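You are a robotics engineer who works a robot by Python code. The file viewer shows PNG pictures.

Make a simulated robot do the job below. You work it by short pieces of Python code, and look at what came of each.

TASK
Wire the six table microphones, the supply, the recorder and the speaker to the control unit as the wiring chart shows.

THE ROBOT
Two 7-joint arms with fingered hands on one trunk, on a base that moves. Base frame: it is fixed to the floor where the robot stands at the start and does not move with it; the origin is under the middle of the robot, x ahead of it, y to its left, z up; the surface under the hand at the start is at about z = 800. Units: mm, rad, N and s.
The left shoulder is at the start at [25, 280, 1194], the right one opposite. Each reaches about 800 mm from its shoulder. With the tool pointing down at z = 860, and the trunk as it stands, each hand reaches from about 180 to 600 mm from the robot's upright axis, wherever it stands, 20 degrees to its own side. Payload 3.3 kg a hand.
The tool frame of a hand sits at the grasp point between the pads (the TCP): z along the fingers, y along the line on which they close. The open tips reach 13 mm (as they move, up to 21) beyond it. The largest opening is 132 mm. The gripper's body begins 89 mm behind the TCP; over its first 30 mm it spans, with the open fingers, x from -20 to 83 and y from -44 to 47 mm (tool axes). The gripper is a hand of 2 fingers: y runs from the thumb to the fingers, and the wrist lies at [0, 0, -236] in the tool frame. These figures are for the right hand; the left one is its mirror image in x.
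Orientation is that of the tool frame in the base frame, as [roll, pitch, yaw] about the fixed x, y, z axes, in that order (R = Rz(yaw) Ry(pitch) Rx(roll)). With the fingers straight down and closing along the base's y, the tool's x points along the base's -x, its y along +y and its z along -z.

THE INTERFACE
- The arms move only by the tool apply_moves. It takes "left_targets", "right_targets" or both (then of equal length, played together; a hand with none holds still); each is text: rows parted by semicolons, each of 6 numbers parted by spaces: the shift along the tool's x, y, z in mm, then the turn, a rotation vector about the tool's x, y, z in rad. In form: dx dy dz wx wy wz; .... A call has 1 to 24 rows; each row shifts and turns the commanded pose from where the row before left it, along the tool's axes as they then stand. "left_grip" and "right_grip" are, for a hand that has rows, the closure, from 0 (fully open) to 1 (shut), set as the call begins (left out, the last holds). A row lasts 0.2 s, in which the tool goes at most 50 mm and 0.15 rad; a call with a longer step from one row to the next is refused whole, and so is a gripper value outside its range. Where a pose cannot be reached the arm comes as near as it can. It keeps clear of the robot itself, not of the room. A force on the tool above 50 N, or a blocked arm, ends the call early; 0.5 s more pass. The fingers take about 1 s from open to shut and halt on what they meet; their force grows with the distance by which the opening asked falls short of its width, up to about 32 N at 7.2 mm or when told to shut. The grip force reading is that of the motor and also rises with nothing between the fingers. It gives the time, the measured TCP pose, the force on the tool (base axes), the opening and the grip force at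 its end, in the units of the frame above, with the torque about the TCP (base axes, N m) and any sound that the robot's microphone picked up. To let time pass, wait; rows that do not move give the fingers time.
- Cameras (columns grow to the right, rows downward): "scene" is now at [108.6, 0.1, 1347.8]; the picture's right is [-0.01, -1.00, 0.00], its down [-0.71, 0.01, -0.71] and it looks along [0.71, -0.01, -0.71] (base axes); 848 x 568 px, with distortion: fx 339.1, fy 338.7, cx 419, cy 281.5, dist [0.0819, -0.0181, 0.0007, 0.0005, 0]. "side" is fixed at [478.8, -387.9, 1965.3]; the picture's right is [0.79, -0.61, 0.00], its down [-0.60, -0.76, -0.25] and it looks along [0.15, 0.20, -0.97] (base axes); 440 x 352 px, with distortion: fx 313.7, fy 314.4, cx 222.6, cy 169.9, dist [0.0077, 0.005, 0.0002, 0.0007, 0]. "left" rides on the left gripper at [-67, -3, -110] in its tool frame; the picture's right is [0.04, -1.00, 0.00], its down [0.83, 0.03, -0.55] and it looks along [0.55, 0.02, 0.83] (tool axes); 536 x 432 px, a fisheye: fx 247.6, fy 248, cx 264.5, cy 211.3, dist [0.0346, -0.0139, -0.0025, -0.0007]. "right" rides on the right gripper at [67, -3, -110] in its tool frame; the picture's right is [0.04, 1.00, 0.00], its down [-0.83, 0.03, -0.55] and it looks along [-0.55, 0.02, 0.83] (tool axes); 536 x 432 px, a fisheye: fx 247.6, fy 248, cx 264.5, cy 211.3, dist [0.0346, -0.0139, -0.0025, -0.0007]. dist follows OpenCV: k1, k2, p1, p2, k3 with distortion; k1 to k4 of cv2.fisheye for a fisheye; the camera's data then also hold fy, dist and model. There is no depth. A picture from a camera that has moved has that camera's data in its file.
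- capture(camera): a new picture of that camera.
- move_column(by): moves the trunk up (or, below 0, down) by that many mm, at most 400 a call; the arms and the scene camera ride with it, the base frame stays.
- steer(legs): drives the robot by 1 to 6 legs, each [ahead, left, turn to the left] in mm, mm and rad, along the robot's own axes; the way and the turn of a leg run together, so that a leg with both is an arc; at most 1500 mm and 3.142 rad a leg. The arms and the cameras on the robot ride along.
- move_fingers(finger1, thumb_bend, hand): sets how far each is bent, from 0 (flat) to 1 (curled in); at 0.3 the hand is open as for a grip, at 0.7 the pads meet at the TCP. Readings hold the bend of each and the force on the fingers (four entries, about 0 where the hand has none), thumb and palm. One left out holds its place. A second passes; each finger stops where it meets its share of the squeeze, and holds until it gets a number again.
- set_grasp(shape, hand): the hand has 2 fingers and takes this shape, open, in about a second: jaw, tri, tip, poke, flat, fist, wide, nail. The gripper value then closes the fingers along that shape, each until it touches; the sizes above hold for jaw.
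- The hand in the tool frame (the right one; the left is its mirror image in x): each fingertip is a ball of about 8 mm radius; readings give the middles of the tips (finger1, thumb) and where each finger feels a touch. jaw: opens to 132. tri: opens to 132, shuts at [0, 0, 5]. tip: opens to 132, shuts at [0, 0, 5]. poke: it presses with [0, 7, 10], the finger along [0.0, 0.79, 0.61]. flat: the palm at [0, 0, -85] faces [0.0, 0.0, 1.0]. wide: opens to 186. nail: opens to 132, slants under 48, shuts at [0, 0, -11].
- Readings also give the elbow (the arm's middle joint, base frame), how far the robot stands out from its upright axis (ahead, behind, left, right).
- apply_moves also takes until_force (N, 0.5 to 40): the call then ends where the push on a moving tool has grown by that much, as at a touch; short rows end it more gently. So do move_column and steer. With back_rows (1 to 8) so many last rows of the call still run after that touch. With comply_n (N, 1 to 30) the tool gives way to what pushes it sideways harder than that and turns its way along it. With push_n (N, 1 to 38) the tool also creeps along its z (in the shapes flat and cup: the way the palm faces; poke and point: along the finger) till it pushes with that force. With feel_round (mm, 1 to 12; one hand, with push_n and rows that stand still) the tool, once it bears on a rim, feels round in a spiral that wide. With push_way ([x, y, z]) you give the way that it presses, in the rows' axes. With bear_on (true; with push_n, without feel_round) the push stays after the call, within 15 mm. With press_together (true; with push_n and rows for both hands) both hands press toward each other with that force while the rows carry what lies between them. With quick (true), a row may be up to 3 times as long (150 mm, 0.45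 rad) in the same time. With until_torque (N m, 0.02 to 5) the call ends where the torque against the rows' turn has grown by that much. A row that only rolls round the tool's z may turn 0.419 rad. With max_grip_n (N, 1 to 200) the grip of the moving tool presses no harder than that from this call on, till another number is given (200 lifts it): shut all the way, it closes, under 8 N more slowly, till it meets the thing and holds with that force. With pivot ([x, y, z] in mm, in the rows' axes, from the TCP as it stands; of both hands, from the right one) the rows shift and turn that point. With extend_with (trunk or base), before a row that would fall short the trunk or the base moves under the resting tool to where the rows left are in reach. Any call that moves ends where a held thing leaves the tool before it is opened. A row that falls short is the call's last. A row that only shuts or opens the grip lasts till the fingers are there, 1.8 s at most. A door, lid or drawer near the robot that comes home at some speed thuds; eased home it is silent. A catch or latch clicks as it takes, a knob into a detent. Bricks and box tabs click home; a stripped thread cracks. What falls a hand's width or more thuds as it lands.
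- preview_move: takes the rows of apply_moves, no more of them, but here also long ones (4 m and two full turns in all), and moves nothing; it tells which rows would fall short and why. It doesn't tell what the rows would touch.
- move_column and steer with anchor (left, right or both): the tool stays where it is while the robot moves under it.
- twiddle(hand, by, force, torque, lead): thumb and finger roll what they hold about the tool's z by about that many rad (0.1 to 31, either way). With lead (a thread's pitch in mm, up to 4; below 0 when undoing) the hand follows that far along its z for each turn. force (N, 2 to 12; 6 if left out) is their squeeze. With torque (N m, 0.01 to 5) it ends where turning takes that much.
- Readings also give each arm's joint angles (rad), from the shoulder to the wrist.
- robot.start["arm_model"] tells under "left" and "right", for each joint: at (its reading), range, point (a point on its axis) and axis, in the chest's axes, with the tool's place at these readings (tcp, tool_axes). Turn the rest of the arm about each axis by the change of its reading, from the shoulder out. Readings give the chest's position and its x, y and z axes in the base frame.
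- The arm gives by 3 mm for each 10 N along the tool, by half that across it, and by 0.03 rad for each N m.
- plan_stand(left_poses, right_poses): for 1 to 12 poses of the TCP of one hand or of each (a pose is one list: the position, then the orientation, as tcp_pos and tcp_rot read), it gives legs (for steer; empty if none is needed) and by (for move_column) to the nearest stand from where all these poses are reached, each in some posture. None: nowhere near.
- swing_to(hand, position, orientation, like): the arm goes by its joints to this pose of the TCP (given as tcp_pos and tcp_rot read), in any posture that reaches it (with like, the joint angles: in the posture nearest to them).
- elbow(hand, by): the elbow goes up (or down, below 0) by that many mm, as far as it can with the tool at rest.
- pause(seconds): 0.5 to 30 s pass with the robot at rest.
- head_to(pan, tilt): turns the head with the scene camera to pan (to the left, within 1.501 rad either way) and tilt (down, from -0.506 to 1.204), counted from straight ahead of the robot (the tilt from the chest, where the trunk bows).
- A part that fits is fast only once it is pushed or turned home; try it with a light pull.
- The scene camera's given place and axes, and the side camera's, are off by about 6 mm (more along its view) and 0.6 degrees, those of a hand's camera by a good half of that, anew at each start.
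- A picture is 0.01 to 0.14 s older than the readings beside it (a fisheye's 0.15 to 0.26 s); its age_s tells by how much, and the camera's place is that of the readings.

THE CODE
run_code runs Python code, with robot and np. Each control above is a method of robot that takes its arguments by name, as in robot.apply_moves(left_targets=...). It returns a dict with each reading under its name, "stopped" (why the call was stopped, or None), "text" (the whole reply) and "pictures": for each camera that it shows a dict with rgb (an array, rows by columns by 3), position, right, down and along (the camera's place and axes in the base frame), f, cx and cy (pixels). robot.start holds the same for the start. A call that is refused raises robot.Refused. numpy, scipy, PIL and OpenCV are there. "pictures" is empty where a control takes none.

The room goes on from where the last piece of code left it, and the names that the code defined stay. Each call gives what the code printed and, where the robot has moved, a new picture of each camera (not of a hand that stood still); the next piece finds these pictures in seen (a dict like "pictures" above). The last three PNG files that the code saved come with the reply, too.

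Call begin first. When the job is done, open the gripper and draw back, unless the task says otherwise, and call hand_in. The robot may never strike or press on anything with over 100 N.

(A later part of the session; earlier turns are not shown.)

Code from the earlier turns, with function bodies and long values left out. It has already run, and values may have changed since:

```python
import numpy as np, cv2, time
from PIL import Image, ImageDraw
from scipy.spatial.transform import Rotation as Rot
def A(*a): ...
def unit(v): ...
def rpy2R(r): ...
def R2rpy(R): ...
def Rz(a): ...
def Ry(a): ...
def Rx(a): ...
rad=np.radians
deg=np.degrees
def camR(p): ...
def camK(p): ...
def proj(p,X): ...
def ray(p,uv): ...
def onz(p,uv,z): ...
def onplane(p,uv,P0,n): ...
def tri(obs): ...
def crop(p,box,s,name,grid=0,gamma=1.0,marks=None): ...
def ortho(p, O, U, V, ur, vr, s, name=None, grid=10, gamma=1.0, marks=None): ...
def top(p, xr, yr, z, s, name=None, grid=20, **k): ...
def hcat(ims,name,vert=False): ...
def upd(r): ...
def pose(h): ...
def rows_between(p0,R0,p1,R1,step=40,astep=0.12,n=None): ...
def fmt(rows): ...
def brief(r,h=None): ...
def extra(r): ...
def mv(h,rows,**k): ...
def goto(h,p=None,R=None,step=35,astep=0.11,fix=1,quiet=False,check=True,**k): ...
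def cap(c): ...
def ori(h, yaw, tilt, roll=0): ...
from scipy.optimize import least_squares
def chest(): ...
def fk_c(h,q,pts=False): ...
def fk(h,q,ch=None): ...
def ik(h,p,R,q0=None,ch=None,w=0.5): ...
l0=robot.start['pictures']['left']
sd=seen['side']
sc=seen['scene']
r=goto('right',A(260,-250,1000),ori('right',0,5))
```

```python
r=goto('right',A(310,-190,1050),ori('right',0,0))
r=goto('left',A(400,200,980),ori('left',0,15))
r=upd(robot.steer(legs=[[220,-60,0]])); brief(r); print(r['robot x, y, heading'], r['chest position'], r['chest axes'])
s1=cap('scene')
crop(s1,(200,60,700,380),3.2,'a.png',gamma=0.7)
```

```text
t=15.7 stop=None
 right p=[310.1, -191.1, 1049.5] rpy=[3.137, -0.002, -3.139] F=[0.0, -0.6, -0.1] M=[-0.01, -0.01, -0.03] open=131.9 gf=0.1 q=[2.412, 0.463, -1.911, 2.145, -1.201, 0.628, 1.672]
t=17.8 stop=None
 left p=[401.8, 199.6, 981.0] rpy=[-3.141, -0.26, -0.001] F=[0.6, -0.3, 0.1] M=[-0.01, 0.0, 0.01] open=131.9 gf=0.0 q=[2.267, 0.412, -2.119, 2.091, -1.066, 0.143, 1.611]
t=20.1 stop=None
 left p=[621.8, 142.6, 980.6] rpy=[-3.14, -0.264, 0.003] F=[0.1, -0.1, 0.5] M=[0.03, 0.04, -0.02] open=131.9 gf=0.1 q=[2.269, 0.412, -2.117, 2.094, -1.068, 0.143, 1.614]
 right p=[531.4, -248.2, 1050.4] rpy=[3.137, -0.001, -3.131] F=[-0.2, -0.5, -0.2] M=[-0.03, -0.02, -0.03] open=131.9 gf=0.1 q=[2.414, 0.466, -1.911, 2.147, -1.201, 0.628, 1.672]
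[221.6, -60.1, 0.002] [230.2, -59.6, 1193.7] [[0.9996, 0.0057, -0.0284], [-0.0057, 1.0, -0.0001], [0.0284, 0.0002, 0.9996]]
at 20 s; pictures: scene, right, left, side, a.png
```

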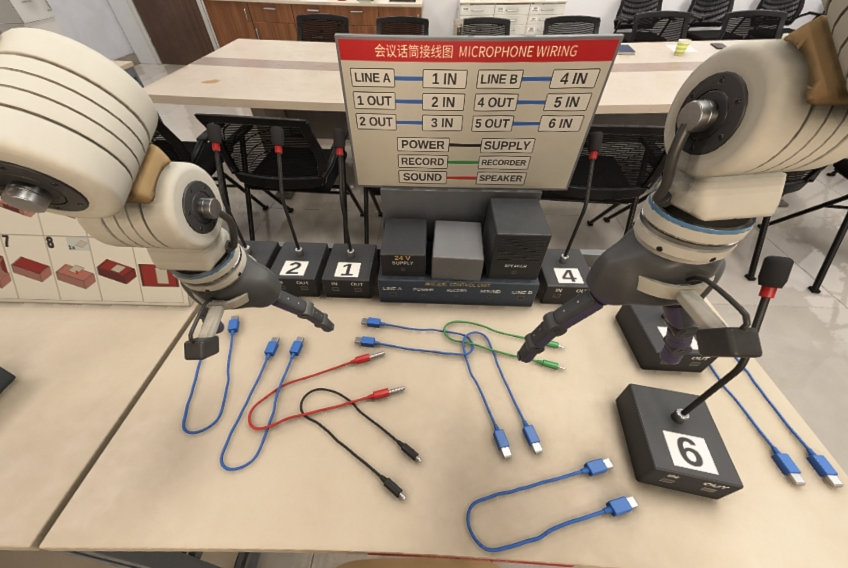

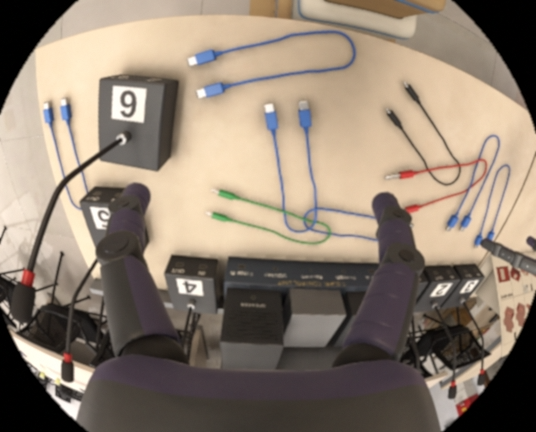

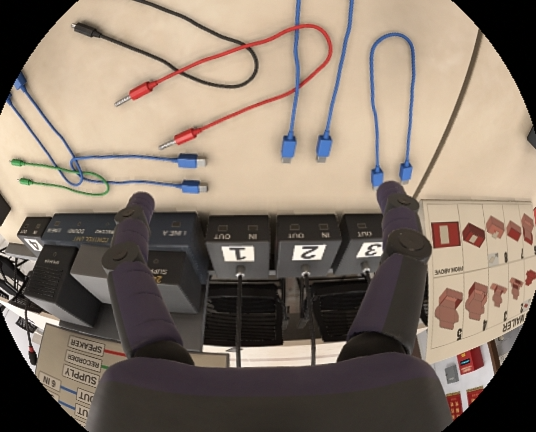

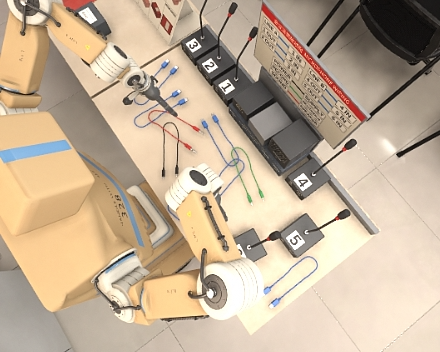

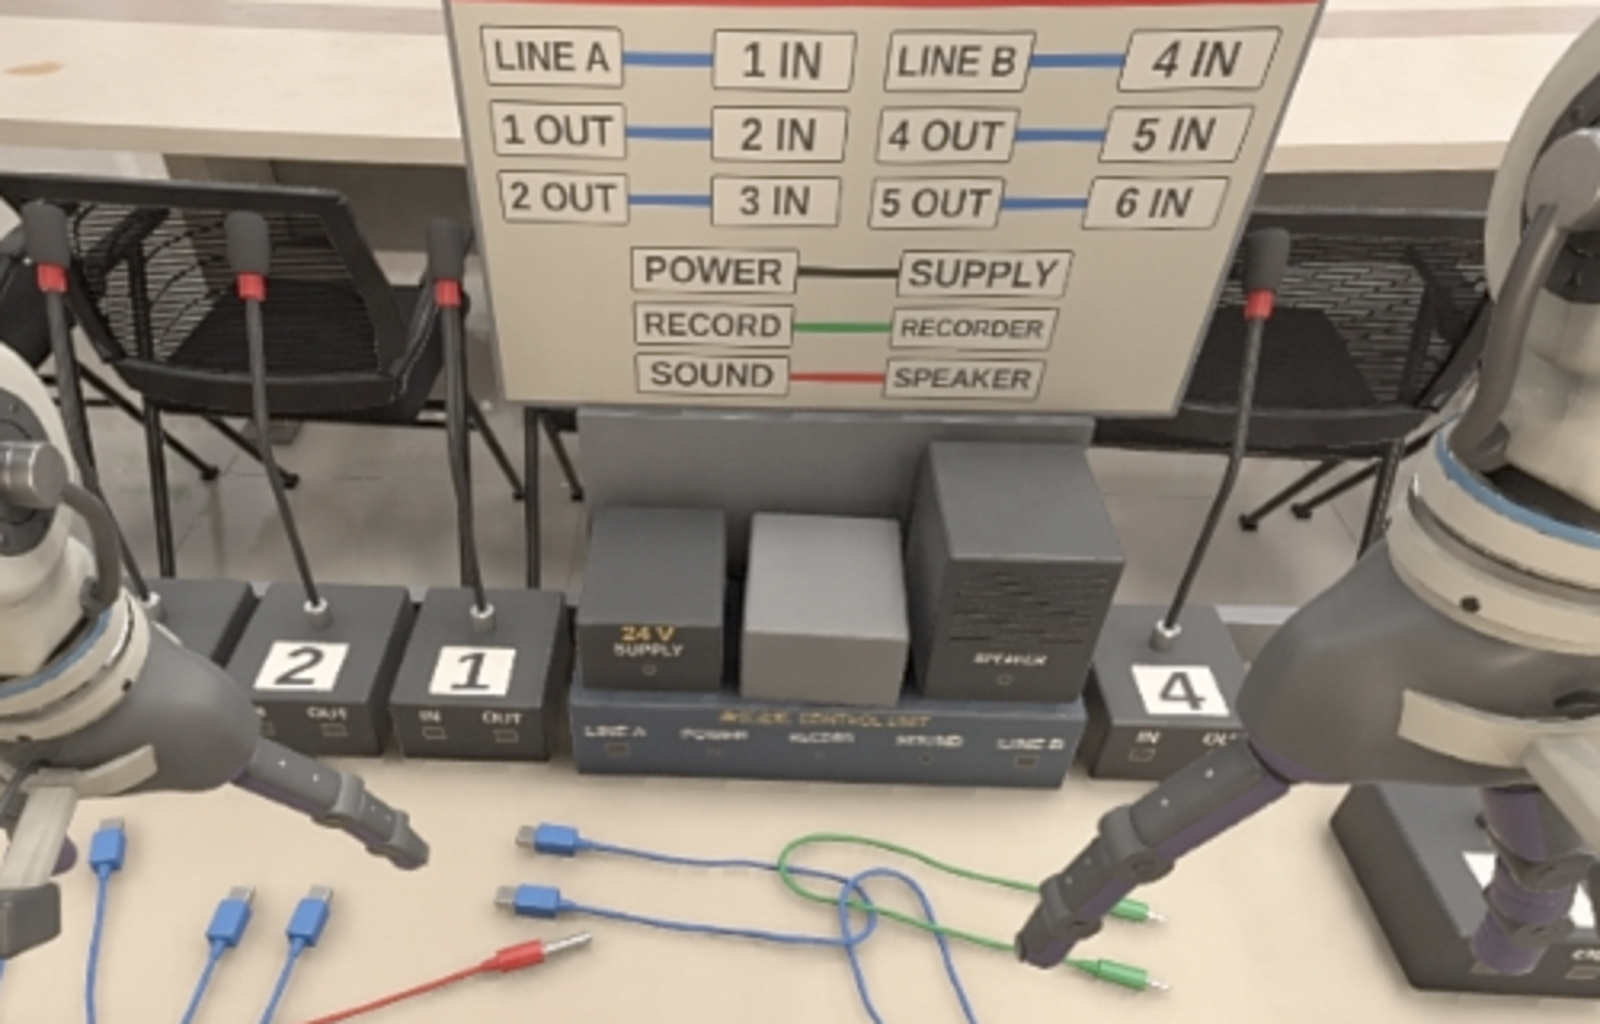

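```python
r=upd(robot.move_column(by=-80,anchor='both')); brief(r); print(r['chest position'], r['chest axes'],r['trunk travel left (down, up)'])
r=goto('left',A(740,90,880),ori('left',0,30))
p=cap('left'); crop(p,(0,0,536,432),3,'a.png',gamma=0.7)
```

```text
t=22.0 stop=None
 left p=[622.3, 143.3, 981.2] rpy=[-3.14, -0.263, 0.003] F=[0.9, -0.3, -0.2] M=[0.04, 0.02, -0.01] open=131.9 gf=0.1 q=[2.478, 0.433, -2.033, 2.039, -1.157, 0.386, 1.56]
 right p=[533.4, -247.9, 1050.7] rpy=[3.138, -0.003, -3.131] F=[-0.3, -0.4, -0.2] M=[0.04, 0.0, -0.02] open=131.9 gf=0.1 q=[2.625, 0.435, -1.88, 1.988, -1.326, 0.874, 1.517]
[236.9, -58.9, 1115.8] [[0.9984, 0.0058, -0.0567], [-0.0058, 1.0, 0.0], [0.0567, 0.0003, 0.9984]] [-395.0, 366.0]
t=24.5 stop=None
 left p=[741.1, 88.9, 880.5] rpy=[-3.138, -0.521, -0.008] F=[0.3, -0.3, 0.8] M=[0.03, -0.01, 0.02] open=131.9 gf=0.0 q=[2.131, 0.182, -2.173, 1.738, -0.972, -0.113, 1.517]
at 24 s; pictures: scene, left, side, a.png
```

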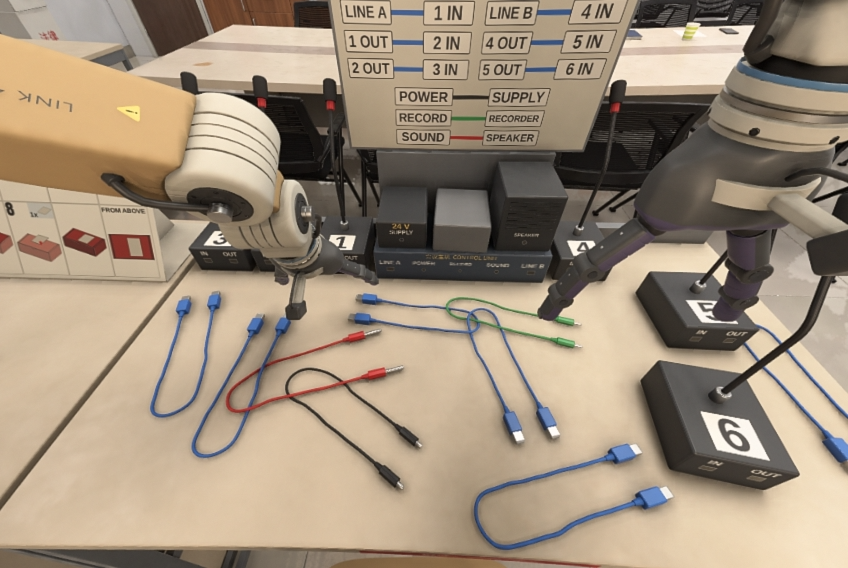

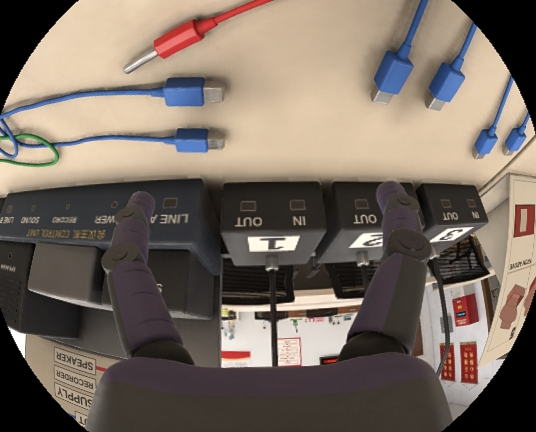

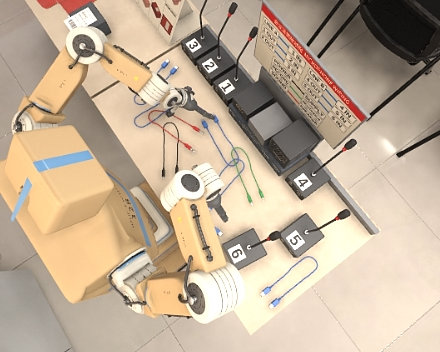

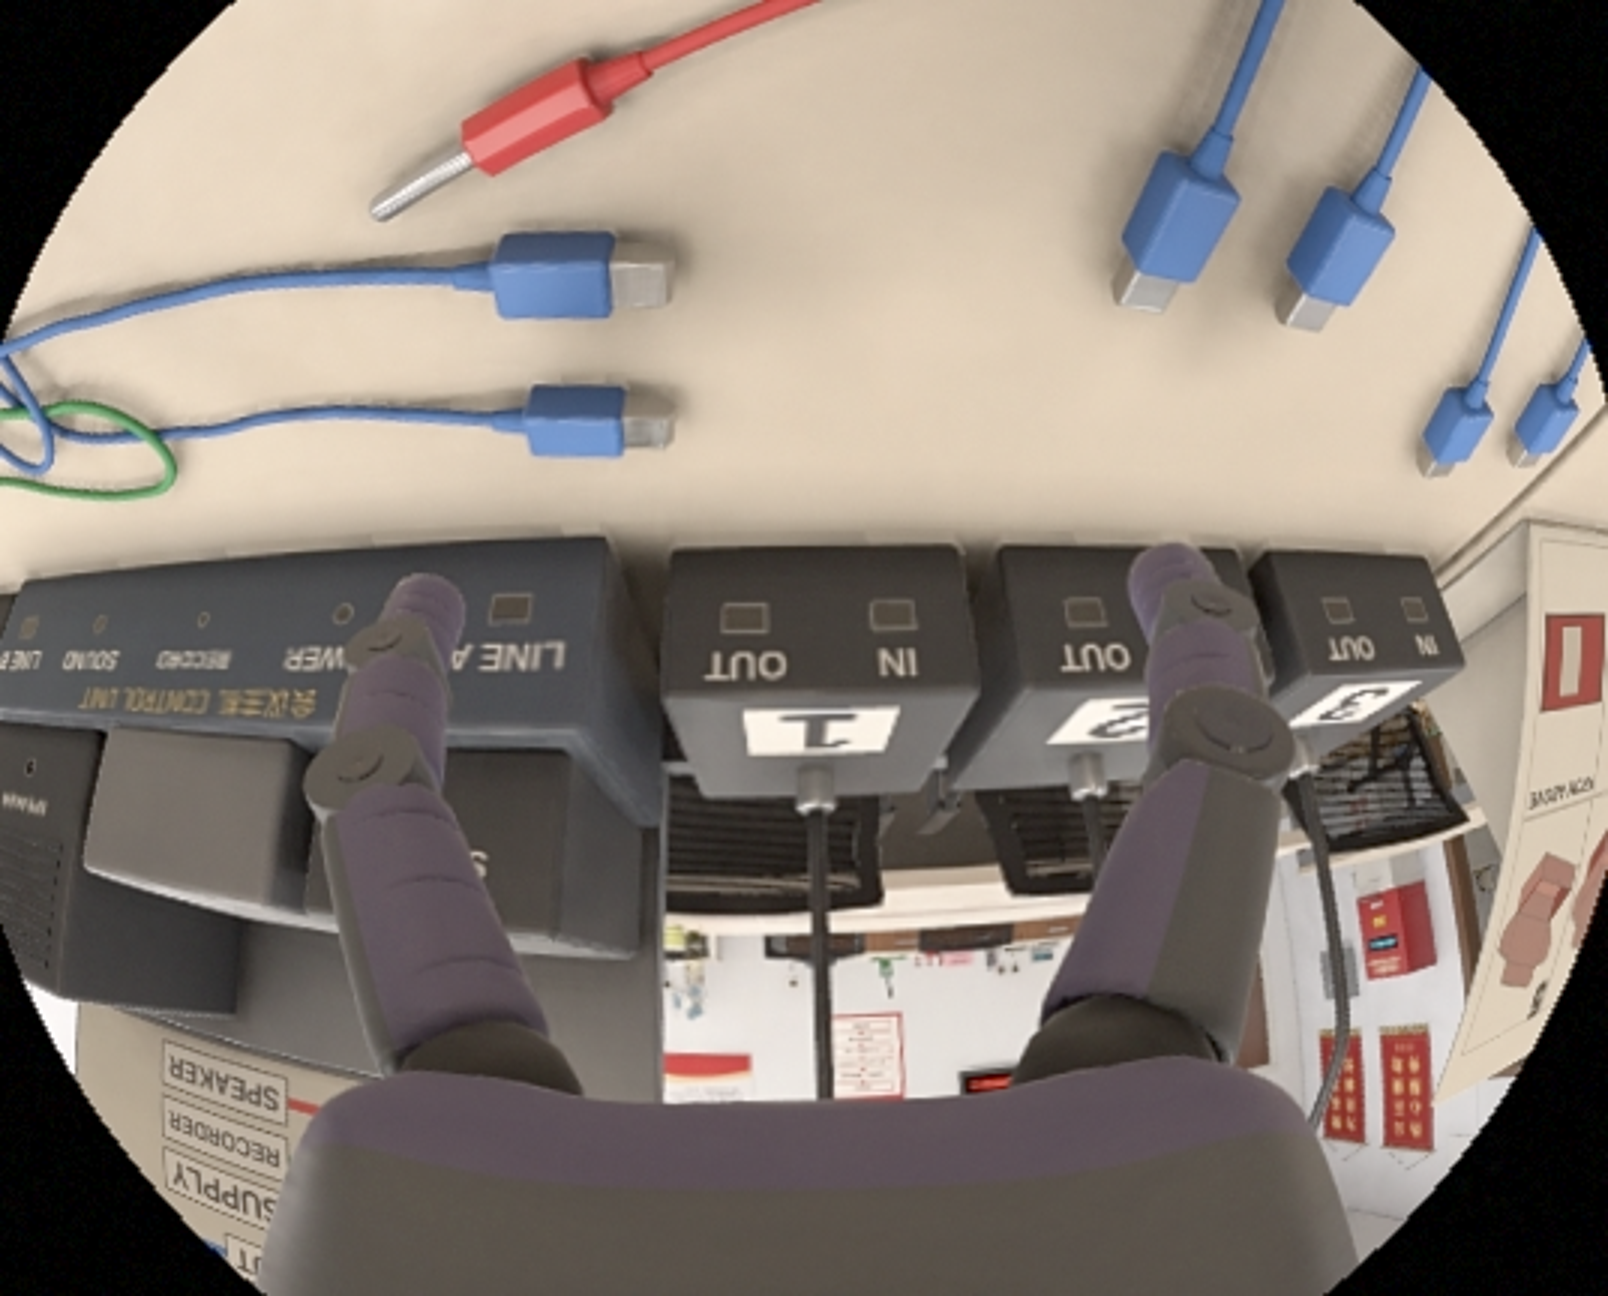

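```python
CL=[p]
poses=[((740,170,870),(0,35,0)),((730,280,880),(15,30,0)),((700,220,900),(-35,25,0)),((690,120,930),(-60,10,0)),((700,60,930),(-20,30,20)),((730,-20,890),(-20,35,0)),((700,80,920),(25,25,-15)),((660,150,940),(55,10,0)),((720,150,900),(0,50,0)),((700,150,900),(0,0,0))]
for P,o in poses:
    try:
        r=goto('left',A(*P),ori('left',*o),quiet=True,fix=0)
        robot.pause(seconds=0.5); r=upd(robot.pause(seconds=0.5))
        CL.append(cap('left')); print(P,o,r['left_tcp_pos'],r['stopped'],r['left_contact_force'])
    except RuntimeError as e: print('skip',P)
ims=[Image.fromarray(c['rgb']) for c in CL]
hcat([hcat(ims[i:i+4],None) for i in range(0,len(ims),4)],'a.png',True)
```

```text
(740, 170, 870) (0, 35, 0) [739.3, 173.6, 871.3] None [-0.2, 0.0, -0.3]
(730, 280, 880) (15, 30, 0) [731.4, 279.8, 878.2] None [0.5, 0.2, 0.0]
(700, 220, 900) (-35, 25, 0) [698.0, 220.3, 903.1] None [0.7, -0.2, -0.7]
(690, 120, 930) (-60, 10, 0) [690.1, 119.0, 930.0] None [1.7, -0.7, -0.1]
(700, 60, 930) (-20, 30, 20) [699.9, 58.9, 928.1] None [0.2, -0.1, 0.0]
(730, -20, 890) (-20, 35, 0) [728.0, -17.6, 889.6] None [-0.5, -0.5, 0.1]
(700, 80, 920) (25, 25, -15) [702.4, 80.5, 920.2] None [0.2, -0.7, -0.4]
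(660, 150, 940) (55, 10, 0) [660.5, 148.4, 940.2] None [-0.5, 0.3, 0.8]
(720, 150, 900) (0, 50, 0) [721.0, 149.8, 900.0] None [0.2, -0.5, 0.0]
(700, 150, 900) (0, 0, 0) [700.7, 150.7, 900.3] None [0.3, -0.8, 0.0]
at 54 s; pictures: scene, left, side
```

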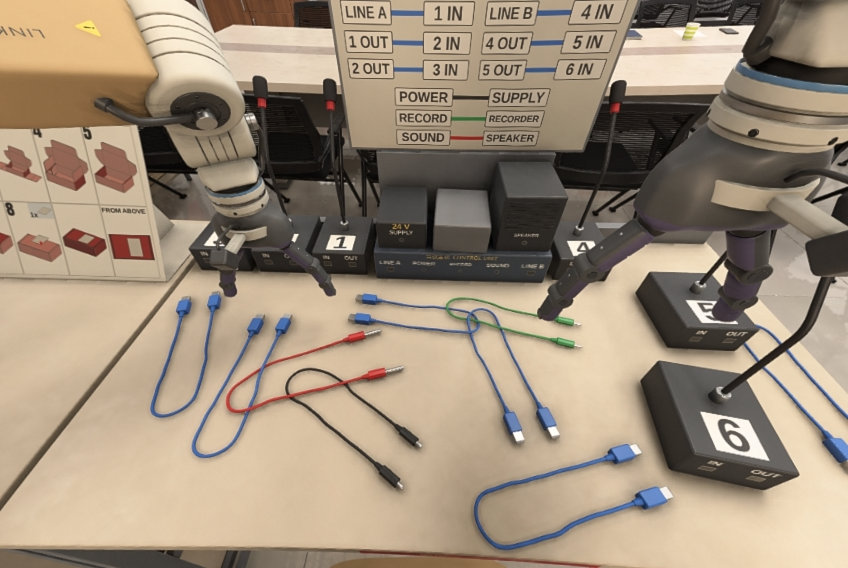

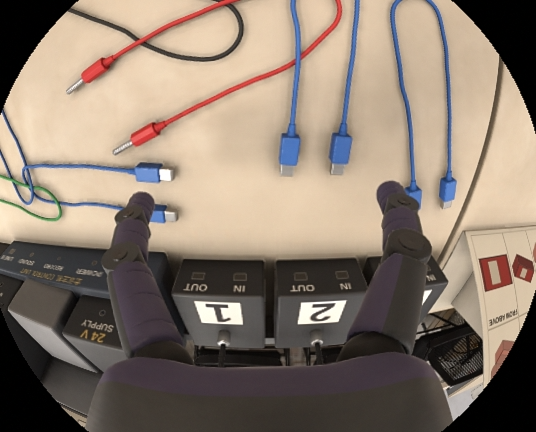

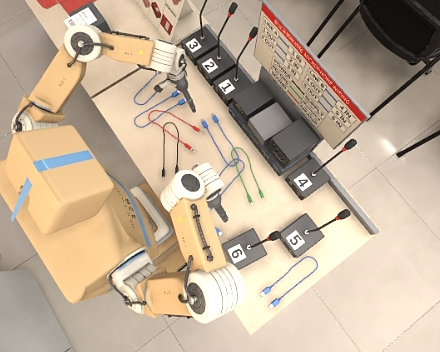

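```python
ims=[Image.fromarray(c['rgb']) for c in CL]
hcat([hcat(ims[i:i+3],None) for i in range(0,len(ims),3)],'a.png',True)
lib4=r'''
HE={'left':np.zeros(6),'right':np.zeros(6),'scene':np.zeros(6),'side':np.zeros(6)}
def cor(p,he=None):
    # corrected camera: he = shift (mm) and turn (rad) in camera axes
    if 'raw' in p: p=p['raw']
    he=HE[p['cam']] if he is None else he
    R=camR(p); q=dict(p); q['position']=p['position']+R@he[:3]; R2=R@Rot.from_rotvec(he[3:6]).as_matrix()
    q['right'],q['down'],q['along']=R2.T; q['raw']=p
    return q
def handmask(ps):
    st=np.stack([cv2.GaussianBlur(p['rgb'].astype(np.float32).mean(2),(0,0),1) for p in ps])
    m=(st.max(0)<115).astype(np.uint8)
    m=cv2.dilate(m,np.ones((11,11),np.uint8))
    return 1-m
def feats(p,mask,up=2):
    g=cv2.cvtColor(p['rgb'],cv2.COLOR_RGB2GRAY); g=(255*(g/255.)**0.7).astype(np.uint8)
    g=cv2.resize(g,None,fx=up,fy=up,interpolation=cv2.INTER_CUBIC)
    m=cv2.resize(mask,None,fx=up,fy=up,interpolation=cv2.INTER_NEAREST)
    s=cv2.SIFT_create(contrastThreshold=0.02,enable_precise_upscale=True)
    k,d=s.detectAndCompute(g,m)
    uv=np.array([kk.pt for kk in k]); sz=np.array([kk.size for kk in k])/up
    uv=(uv+.5)/up-.5; ok=sz<9
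    return uv[ok],d[ok]
def match_pairs(ps,F,tol=6):
    out=[]; bf=cv2.BFMatcher()
    for i in range(len(ps)):
        for j in range(i+1,len(ps)):
            ms=[m for m,n in bf.knnMatch(F[i][1],F[j][1],k=2) if m.distance<0.72*n.distance]
            if not ms: continue
            a=np.array([F[i][0][m.queryIdx] for m in ms]); b=np.array([F[j][0][m.trainIdx] for m in ms])
            e,X=epi(ps[i],ps[j],a,b,True)
            ok=(abs(e)<tol)&(np.einsum('ij,ij->i',X-ps[i]['position'],ray(ps[i],a))>60)
            if ok.sum(): out.append((i,j,a[ok],b[ok]))
    return out
def epi(p,q,a,b,pts=False):
    d1=ray(p,a); d2=ray(q,b); t=unit(q['position']-p['position'])
    n1=np.cross(t,d1); n2=np.cross(t,d2)
    e=np.einsum('ij,ij->i',n1,d2)/np.sqrt((n1**2).sum(1)+(n2**2).sum(1))*248
    if pts:
        B=q['position']-p['position']; c=(d1*d2).sum(1); s=((d1@B)-c*(d2@B))/np.maximum(1-c*c,1e-6)
        return e,p['position']+d1*s[:,None]
    return e
'''
open('lib4.py','w').write(lib4); exec(lib4)
mask=handmask(CL); Image.fromarray(mask*255).save('b.png')
F=[feats(c,mask) for c in CL]; print([len(f[0]) for f in F])
MP=match_pairs(CL,F); print(sum(len(m[2]) for m in MP))
def res(he):
    cs=[cor(c,he) for c in CL]
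    return np.concatenate([epi(cs[i],cs[j],a,b) for i,j,a,b in MP])
print(np.median(abs(res(np.zeros(6)))))
s=least_squares(res,np.zeros(6),loss='cauchy',f_scale=0.3,x_scale=[1,1,1,.005,.005,.005])
print(s.x[:3],deg(s.x[3:]),np.median(abs(s.fun)))
J=s.jac; print(np.sqrt(np.diag(np.linalg.inv(J.T@J)))*0.3*A(1,1,1,57,57,57))
cs=[cor(c,s.x) for c in CL]
for i,j,a,b in MP:
    if len(a)>25: e=epi(cs[i],cs[j],a,b); print(i,j,len(a),'%.2f %.2f'%(np.median(e),np.median(abs(e))),end=' | ')
```

```text
[2804, 2687, 2093, 3133, 2519, 3233, 2706, 3547, 2921, 3366, 2248]
3908
0.8789298509034558
[ 1.19  1.19 -4.1 ] [0.4  0.04 0.36] 0.49172882613300484
[0.09 0.12 0.11 0.02 0.02 0.01]
0 1 182 -0.10 0.58 | 0 2 46 -0.44 0.92 | 0 5 119 0.84 1.26 | 0 6 94 -0.29 0.49 | 0 7 175 0.71 0.92 | 0 8 47 -0.33 0.55 | 0 9 171 -0.29 0.75 | 0 10 70 -0.48 0.59 | 1 2 59 -0.12 0.32 | 1 3 44 -0.35 0.40 | 1 4 26 0.36 0.38 | 1 5 90 0.25 0.28 | 1 6 47 0.01 0.28 | 1 7 104 0.50 0.55 | 1 8 32 0.75 0.87 | 1 9 346 0.52 0.55 | 1 10 77 -0.28 0.38 | 2 3 51 -0.30 0.34 | 2 6 33 0.05 0.30 | 2 7 57 0.55 0.58 | 2 9 95 0.33 0.35 | 3 4 55 0.97 0.97 | 3 5 66 -0.48 0.88 | 3 6 35 -0.28 0.62 | 3 7 41 -0.52 1.65 | 3 8 30 -0.13 0.41 | 3 9 29 0.19 0.49 | 3 10 27 -0.52 0.82 | 4 5 30 0.60 0.80 | 4 8 27 -0.15 0.37 | 4 10 83 -0.10 0.56 | 5 6 161 -0.28 0.41 | 5 7 179 0.11 0.22 | 5 8 88 0.49 0.56 | 5 9 70 0.09 0.30 | 5 10 97 0.17 0.25 | 6 7 125 0.08 0.16 | 6 9 66 -0.57 0.57 | 6 10 47 -0.58 0.58 | 7 8 101 -0.70 0.71 | 7 9 130 0.34 0.39 | 7 10 79 -0.24 0.29 | 8 9 43 0.13 0.42 | 8 10 72 0.53 0.69 | 9 10 89 0.01 0.14 |
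at 54 s; pictures: a.png, b.png
```

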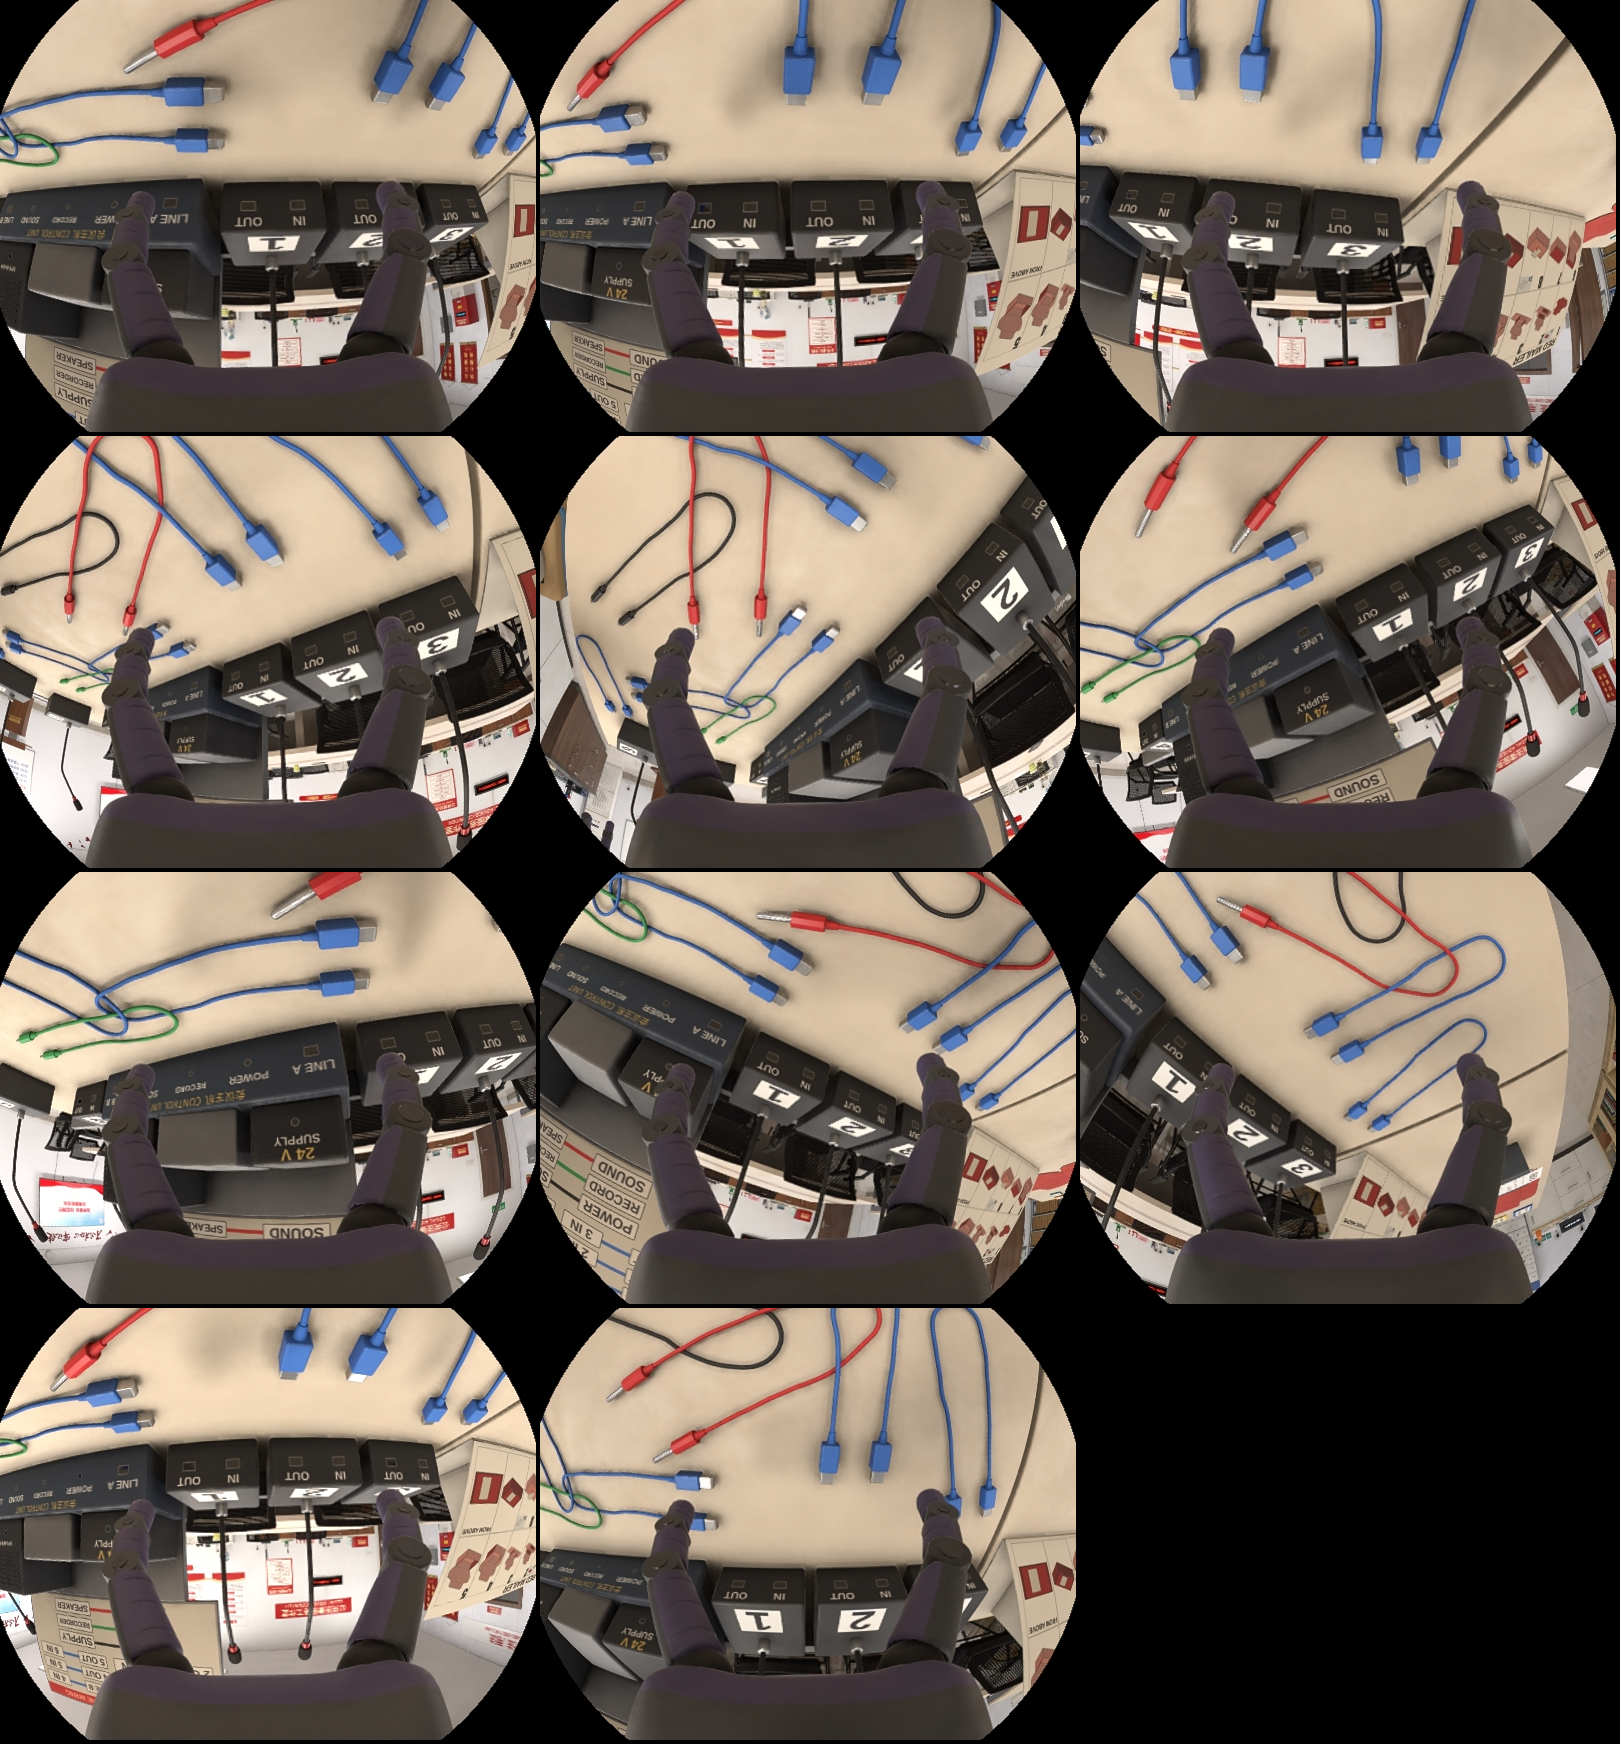

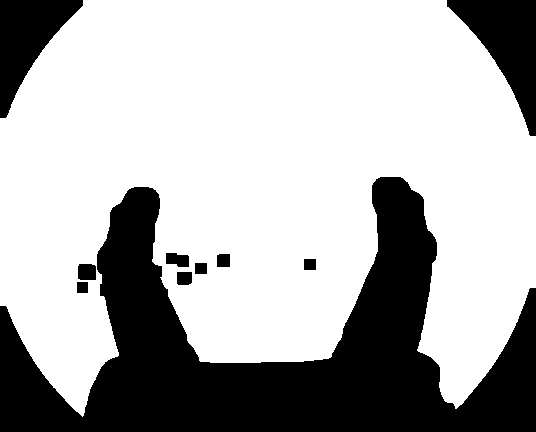

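```python
def tracks(MP):
    par={}
    def fd(x):
        while par.setdefault(x,x)!=x: x=par[x]
        return x
    for i,j,a,b in MP:
        for u,v in zip(a,b):
            par[fd((i,round(u[0],2),round(u[1],2)))]=fd((j,round(v[0],2),round(v[1],2)))
    G={}
    for k in list(par): G.setdefault(fd(k),[]).append(k)
    return [g for g in G.values() if len({k[0] for k in g})==len(g)]
def ba_setup(T):
    ti=np.array([n for n,g in enumerate(T) for k in g]); ci=np.array([k[0] for g in T for k in g]); uv=np.array([k[1:] for g in T for k in g],float)
    return ti,ci,uv
def ba_res(cs,ti,ci,uv,ret=False):
    D=np.zeros((len(ti),3)); O=np.zeros((len(ti),3))
    for i,c in enumerate(cs):
        m=ci==i
        if m.any(): D[m]=ray(c,uv[m]); O[m]=c['position']
    Q=np.eye(3)-D[:,:,None]*D[:,None,:]; n=ti.max()+1; w=np.ones(len(ti))
    for it in range(2):
        M=np.zeros((n,3,3)); b=np.zeros((n,3)); np.add.at(M,ti,Q*w[:,None,None]); np.add.at(b,ti,np.einsum('nij,nj->ni',Q,O)*w[:,None])
        X=np.linalg.solve(M+1e-12*np.eye(3),b[...,None])[...,0]; dist=np.linalg.norm(X[ti]-O,axis=1); w=(200/np.clip(dist,50,1000))**2
    E=np.zeros((len(ti),2))
    for i,c in enumerate(cs):
        m=ci==i
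        if m.any(): E[m]=proj(c,X[ti[m]])-uv[m]
    return (E,X,dist) if ret else E.ravel()
T=[g for g in tracks(MP) if len(g)>=2]; ti,ci,uv=ba_setup(T)
E,X,dist=ba_res([cor(c,s.x) for c in CL],ti,ci,uv,True)
bad=set(ti[(np.abs(E).max(1)>3)|(dist>6000)]); T=[g for n,g in enumerate(T) if n not in bad]; ti,ci,uv=ba_setup(T); print(len(T),len(ti))
def cams(x,ps,intr):
    cs=[]
    for i,c in enumerate(ps):
        q=cor(c,x[:6]+x[11+6*i:17+6*i])
        if intr: q['f']=c['f']+x[6]; q['fy']=c['fy']+x[7]; q['cx']=c['cx']+x[8]; q['cy']=c['cy']+x[9]; q['dist']=c['dist']+A(x[10]*.01,0,0,0)
        cs.append(q)
    return cs
for intr in (False,True):
    sig=np.r_[[4,4,4,.01,.01,.01],[2,2,2,2,1],np.tile([.7,.7,.7,.002,.002,.002],len(CL))]
    def f(z):
        x=z*sig; e=ba_res(cams(x,CL,intr),ti,ci,uv)/0.2
        return np.r_[np.sign(e)*np.sqrt(2*np.log1p(e*e/2)),z]
    s2=least_squares(f,np.r_[s.x,np.zeros(5+6*len(CL))]/sig,max_nfev=15,diff_step=None); x=s2.x*sig
    print(intr,x[:3],deg(x[3:6]),x[6:11],np.median(abs(ba_res(cams(x,CL,intr),ti,ci,uv))))
    v=x[11:].reshape(-1,6).copy(); v[:,3:]*=1000; print(v)
    if not intr: xL0=x
xL1=x
```

```text
1432 3566
False [ 0.32 -0.64 -3.52] [0.12 0.16 0.26] [-0. -0.  0. -0.  0.] 0.08726026237866691
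[[-2.21 -0.96  0.58 -1.81  3.81 -9.31]
 [ 0.42  0.95 -0.12  0.06 -1.14  0.88]
 [-0.07  0.45 -0.19  0.06  0.62  1.16]
 [ 0.27 -0.02 -0.12  0.45 -1.25 -0.52]
 [-0.88 -0.02 -0.45 -0.78 -2.75  2.79]
 [ 0.22 -0.37  0.39  0.34  1.35  1.21]
 [ 0.99  0.51 -0.02 -1.77 -0.82 -0.19]
 [-0.23  0.39  0.92  2.51 -1.42  0.97]
 [ 0.29 -1.38 -0.31 -0.7   0.55 -0.33]
 [ 0.72 -0.25 -1.01  0.44  0.31  2.08]
 [ 0.48  0.68  0.22  0.61  1.12  0.92]]
True [ 0.25 -0.65 -3.77] [0.11 0.1  0.27] [ 0.31  0.28 -0.28 -0.08 -0.08] 0.08517843394695035
[[-2.21 -0.98  0.59 -1.83  3.97 -9.27]
 [ 0.4   0.95 -0.1   0.04 -1.06  1.02]
 [-0.04  0.44 -0.19 -0.06  0.43  1.32]
 [ 0.24 -0.02 -0.1   0.53 -1.24 -0.47]
 [-0.84 -0.01 -0.47 -0.57 -2.83  2.63]
 [ 0.22 -0.41  0.37  0.41  1.61  1.14]
 [ 1.02  0.49 -0.02 -1.8  -0.61 -0.25]
 [-0.23  0.35  0.91  2.5  -1.32  0.82]
 [ 0.32 -1.3  -0.33 -0.38  0.53 -0.18]
 [ 0.71 -0.22 -1.    0.55  0.36  2.13]
 [ 0.47  0.69  0.23  0.87  1.16  0.97]]
at 54 s; pictures: none, as the robot has not moved
```

```python
x=xL0.copy(); V=x[11:].reshape(-1,6)
HE['left']=x[:6]+V[1:].mean(0); print(HE['left'])
CLc=cams(x,CL,False)
E,X,dist=ba_res(CLc,ti,ci,uv,True); cnt=np.bincount(ti)
g=X[(cnt>=3)&(X[:,0]<1050)&(X[:,0]>500)]
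import matplotlib; matplotlib.use('Agg'); import matplotlib.pyplot as plt
fig,ax=plt.subplots(2,1,figsize=(14,12))
sc_=ax[0].scatter(g[:,1],g[:,0],c=g[:,2],cmap='jet',s=12,vmin=790,vmax=950); ax[0].set_xlim(450,-350); ax[0].grid(); plt.colorbar(sc_)
ax[1].scatter(g[:,0],g[:,2],c=g[:,1],cmap='jet',s=12); ax[1].set_ylim(780,1000); ax[1].grid()
plt.savefig('a.png',dpi=90)
m=g[(g[:,0]>800)&(g[:,0]<860)&(g[:,2]<865)&(g[:,2]>815)]; print(m[np.argsort(m[:,1])].round(1))
```

```text
[ 0.54 -0.55 -3.59  0.    0.    0.01]
Traceback (most recent call last):
  File "code16", line 7, in <module>
    import matplotlib; matplotlib.use('Agg'); import matplotlib.pyplot as plt
    ^^^^^^^^^^^^^^^^^
ModuleNotFoundError: No module named 'matplotlib'
at 54 s; pictures: none, as the robot has not moved
```

```python
m=g[(g[:,0]>800)&(g[:,0]<870)&(g[:,2]<900)&(g[:,2]>815)]; m=m[np.argsort(m[:,1])]
print(' | '.join('%.1f %.1f %.1f'%tuple(a) for a in m))
m=g[(g[:,0]<800)&(g[:,2]<830)]; m=m[np.argsort(m[:,1])]
print(' | '.join('%.1f %.1f %.1f'%tuple(a) for a in m))
```

```text
817.2 -345.6 847.0 | 811.1 -267.2 846.4 | 813.2 -217.8 846.5 | 811.7 -203.9 831.5 | 812.0 -203.3 844.5 | 813.3 -202.8 865.0 | 814.1 -197.2 865.0 | 823.2 -193.3 877.4 | 813.8 -193.2 841.8 | 814.7 -192.8 851.6 | 814.7 -190.3 862.8 | 814.6 -188.2 843.2 | 814.4 -186.4 866.3 | 814.7 -182.5 864.4 | 815.1 -180.9 859.9 | 815.6 -169.3 860.9 | 815.9 -169.0 857.3 | 820.9 -168.1 861.3 | 818.1 -166.3 858.8 | 817.3 -164.7 856.9 | 815.3 -159.9 846.6 | 814.9 -159.5 865.6 | 817.1 -156.8 862.3 | 816.9 -156.8 848.4 | 815.9 -155.3 867.1 | 814.4 -153.8 874.1 | 816.7 -150.8 851.2 | 817.5 -150.3 860.1 | 817.1 -149.7 866.6 | 815.3 -147.8 847.0 | 816.5 -141.3 846.4 | 817.1 -140.7 862.9 | 817.1 -140.5 843.8 | 817.0 -140.0 848.6 | 817.5 -138.8 841.7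 | 816.7 -137.7 861.4 | 817.9 -134.6 848.7 | 817.2 -132.6 859.7 | 818.2 -127.8 861.4 | 816.7 -126.4 865.0 | 817.2 -122.5 841.6 | 815.5 -122.4 866.9 | 817.0 -121.8 851.5 | 816.7 -120.6 847.1 | 818.8 -119.5 863.0 | 818.9 -110.9 863.3 | 817.6 -108.5 863.3 | 818.6 -105.3 864.0 | 817.2 -101.8 861.2 | 818.6 -94.4 861.2 | 818.9 -91.0 845.3 | 819.4 -88.2 861.1 | 818.5 -87.9 843.6 | 818.7 -86.0 859.8 | 819.4 -85.7 847.7 | 819.1 -85.2 847.0 | 818.4 -85.2 842.2 | 824.0 -84.5 870.7 | 818.3 -83.1 846.3 | 819.3 -81.9 867.6 | 832.3 -81.0 880.0 | 816.1 -75.8 842.7 | 819.1 -75.8 862.7 | 820.6 -72.8 867.6 | 817.3 -71.2 847.4 | 822.1 -70.2 864.6 | 816.6 -69.1 848.2 | 822.9 -66.9 856.8 | 820.0 -58.8 846.5 | 819.8 -58.6 849.4 | 819.2 -56.9 851.8 | 819.7 -52.4 843.8 | 820.3 -50.1 845.8 | 818.8 -48.7 850.3 | 821.6 -19.9 846.5 | 821.7 -19.7 842.4 | 821.3 -16.2 843.8 | 821.9 -14.0 838.6 | 821.6 -13.7 847.5 | 823.0 -9.2 826.6 | 821.5 -8.8 846.8 | 821.2 -8.0 845.0 | 820.9 -7.7 848.8 | 819.6 -6.3 831.6 | 821.4 -6.2 843.4 | 822.6 -5.3 846.0 | 823.0 -5.1 839.0 | 822.0 -0.5 839.7 | 821.8 4.2 847.4 | 822.8 6.8 843.6 | 822.6 7.1 849.4 | 823.4 10.5 845.8 | 822.0 11.5 843.3 | 822.4 14.3 843.7 | 823.0 14.5 848.8 | 822.9 17.4 846.2 | 834.3 59.4 850.3 | 836.0 61.6 852.0 | 835.0 61.8 843.6 | 834.9 64.0 830.0 | 835.3 67.2 849.1 | 838.1 70.0 850.6 | 835.1 71.9 843.1 | 835.1 72.8 849.1 | 846.6 74.7 855.1 | 836.0 74.9 849.7 | 838.2 75.3 851.0 | 835.3 76.4 844.8 | 836.9 77.2 848.2 | 835.4 82.1 844.2 | 853.2 82.8 857.4 | 855.3 86.3 856.3 | 854.2 94.8 859.2 | 865.4 98.8 858.3 | 853.4 103.1 857.8 | 837.1 117.2 843.0 | 836.6 117.7 840.2 | 837.0 118.9 849.2 | 837.2 119.5 843.1 | 835.4 120.1 847.2 | 837.6 120.9 852.6 | 837.2 121.2 848.1 | 836.7 121.4 841.6 | 836.6 124.1 834.4 | 837.5 169.6 853.4 | 838.6 173.3 847.1 | 840.5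 178.3 849.2 | 860.0 180.1 850.5 | 840.2 184.3 846.0 | 839.3 186.0 843.4 | 840.4 189.4 850.6 | 839.1 190.1 825.6 | 858.1 209.1 855.1 | 862.9 216.2 856.5 | 839.2 226.2 836.3 | 840.8 232.1 840.2 | 842.0 233.2 848.8 | 842.5 233.8 842.7 | 844.2 238.7 842.5 | 850.8 277.5 856.0 | 845.2 283.4 851.8 | 843.4 292.2 847.5 | 844.0 294.9 849.4 | 844.1 296.8 843.3 | 844.9 298.7 845.6 | 844.7 303.3 841.5 | 865.5 329.3 857.8 | 845.6 341.6 849.1 | 862.8 344.0 853.7 | 846.5 344.4 853.2 | 847.2 352.0 843.5 | 850.0 378.3 845.0 | 833.3 410.4 836.1 | 854.4 432.5 878.8 | 837.3 441.7 845.2 | 843.6 464.1 851.2 | 855.7 486.9 873.5 | 840.8 488.9 845.7 | 839.0 500.5 841.9 | 854.9 508.3 875.9 | 844.3 515.4 849.4 | 846.6 515.8 858.0 | 852.5 517.8 871.3 | 859.9 535.3 877.4 | 856.9 548.2 868.8 | 861.0 554.7 880.9 | 844.5 574.8 852.7 | 851.3 578.1 859.5 | 859.8 584.8 878.1 | 857.0 596.4 866.3 | 852.2 619.3 863.0 | 863.9 633.8 875.2 | 852.8 668.3 847.2 | 853.6 706.6 859.8 | 852.9 706.9 845.9
719.2 -312.6 812.9 | 697.4 -197.9 803.9 | 701.0 -193.2 812.5 | 690.1 -191.1 811.9 | 704.7 -185.9 810.7 | 703.9 -182.2 806.4 | 718.8 -161.9 810.8 | 709.8 -157.3 806.7 | 742.7 -155.1 808.0 | 717.3 -151.1 810.1 | 759.3 -146.7 812.0 | 729.3 -146.1 811.9 | 713.3 -145.5 811.2 | 715.2 -144.5 808.4 | 718.6 -139.4 802.0 | 686.8 -139.3 810.2 | 733.2 -121.1 806.1 | 740.8 -119.8 804.6 | 745.9 -116.2 812.1 | 740.8 -114.6 804.1 | 738.5 -107.8 804.5 | 742.2 -105.5 806.3 | 746.0 -28.2 806.0 | 690.0 6.6 806.7 | 761.3 6.8 810.2 | 694.2 7.0 810.8 | 691.7 7.9 807.4 | 694.2 8.1 806.7 | 760.4 11.2 809.6 | 763.5 12.5 814.0 | 758.8 12.5 807.5 | 767.1 21.8 812.5 | 756.0 22.9 802.2 | 717.3 25.0 811.6 | 714.2 26.1 812.2 | 677.8 33.3 808.4 | 758.8 43.4 814.0 | 773.0 44.7 811.2 | 713.3 48.4 810.8 | 586.5 53.9 798.6 | 674.8 54.3 812.5 | 718.1 56.8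 809.4 | 599.5 57.7 802.6 | 675.7 57.9 812.0 | 575.0 111.5 801.9 | 581.7 140.6 800.4 | 690.7 169.1 809.1 | 695.3 180.6 813.7 | 710.7 211.8 813.2 | 724.9 219.8 812.1 | 737.4 306.0 806.9 | 767.4 317.3 812.0 | 732.6 354.7 811.4 | 770.7 355.7 807.5 | 761.4 365.7 813.6 | 769.5 367.3 808.2
at 54 s; pictures: none, as the robot has not moved
```

```python
YAW=-2.24; U=A(np.cos(rad(YAW)),np.sin(rad(YAW)),0); Vv=A(-U[1],U[0],0); Z=A(0,0,1)
def face(p,x0,yr,zr,s,name=None,grid=10,yaw=YAW,**k):
    # vertical plane through (x0,0) ; horizontal coordinate = base y
    return ortho(p,[x0,0,0],[-np.tan(rad(yaw)),1,0],[0,0,1],(max(yr),min(yr)),(max(zr),min(zr)),s,name,grid,**k)
ims=[face(CLc[i],832.5,(40,260),(795,865),7,gamma=0.55) for i in (0,1,9)]
hcat(ims,'a.png',True)
ims=[face(CLc[i],822,(-180,40),(795,875),7,gamma=0.55) for i in (0,6)]
hcat(ims,'b.png',True)
ims=[top(CLc[i],(670,750),(150,240),813,6,grid=10) for i in (1,2,10)]
ims2=[top(CLc[i],(660,780),(-10,80),813,6,grid=10) for i in (0,5,6)]
hcat([hcat(ims,None),hcat(ims2,None)],'c.png',True)
```

```text
at 54 s; pictures: a.png, b.png, c.png
```

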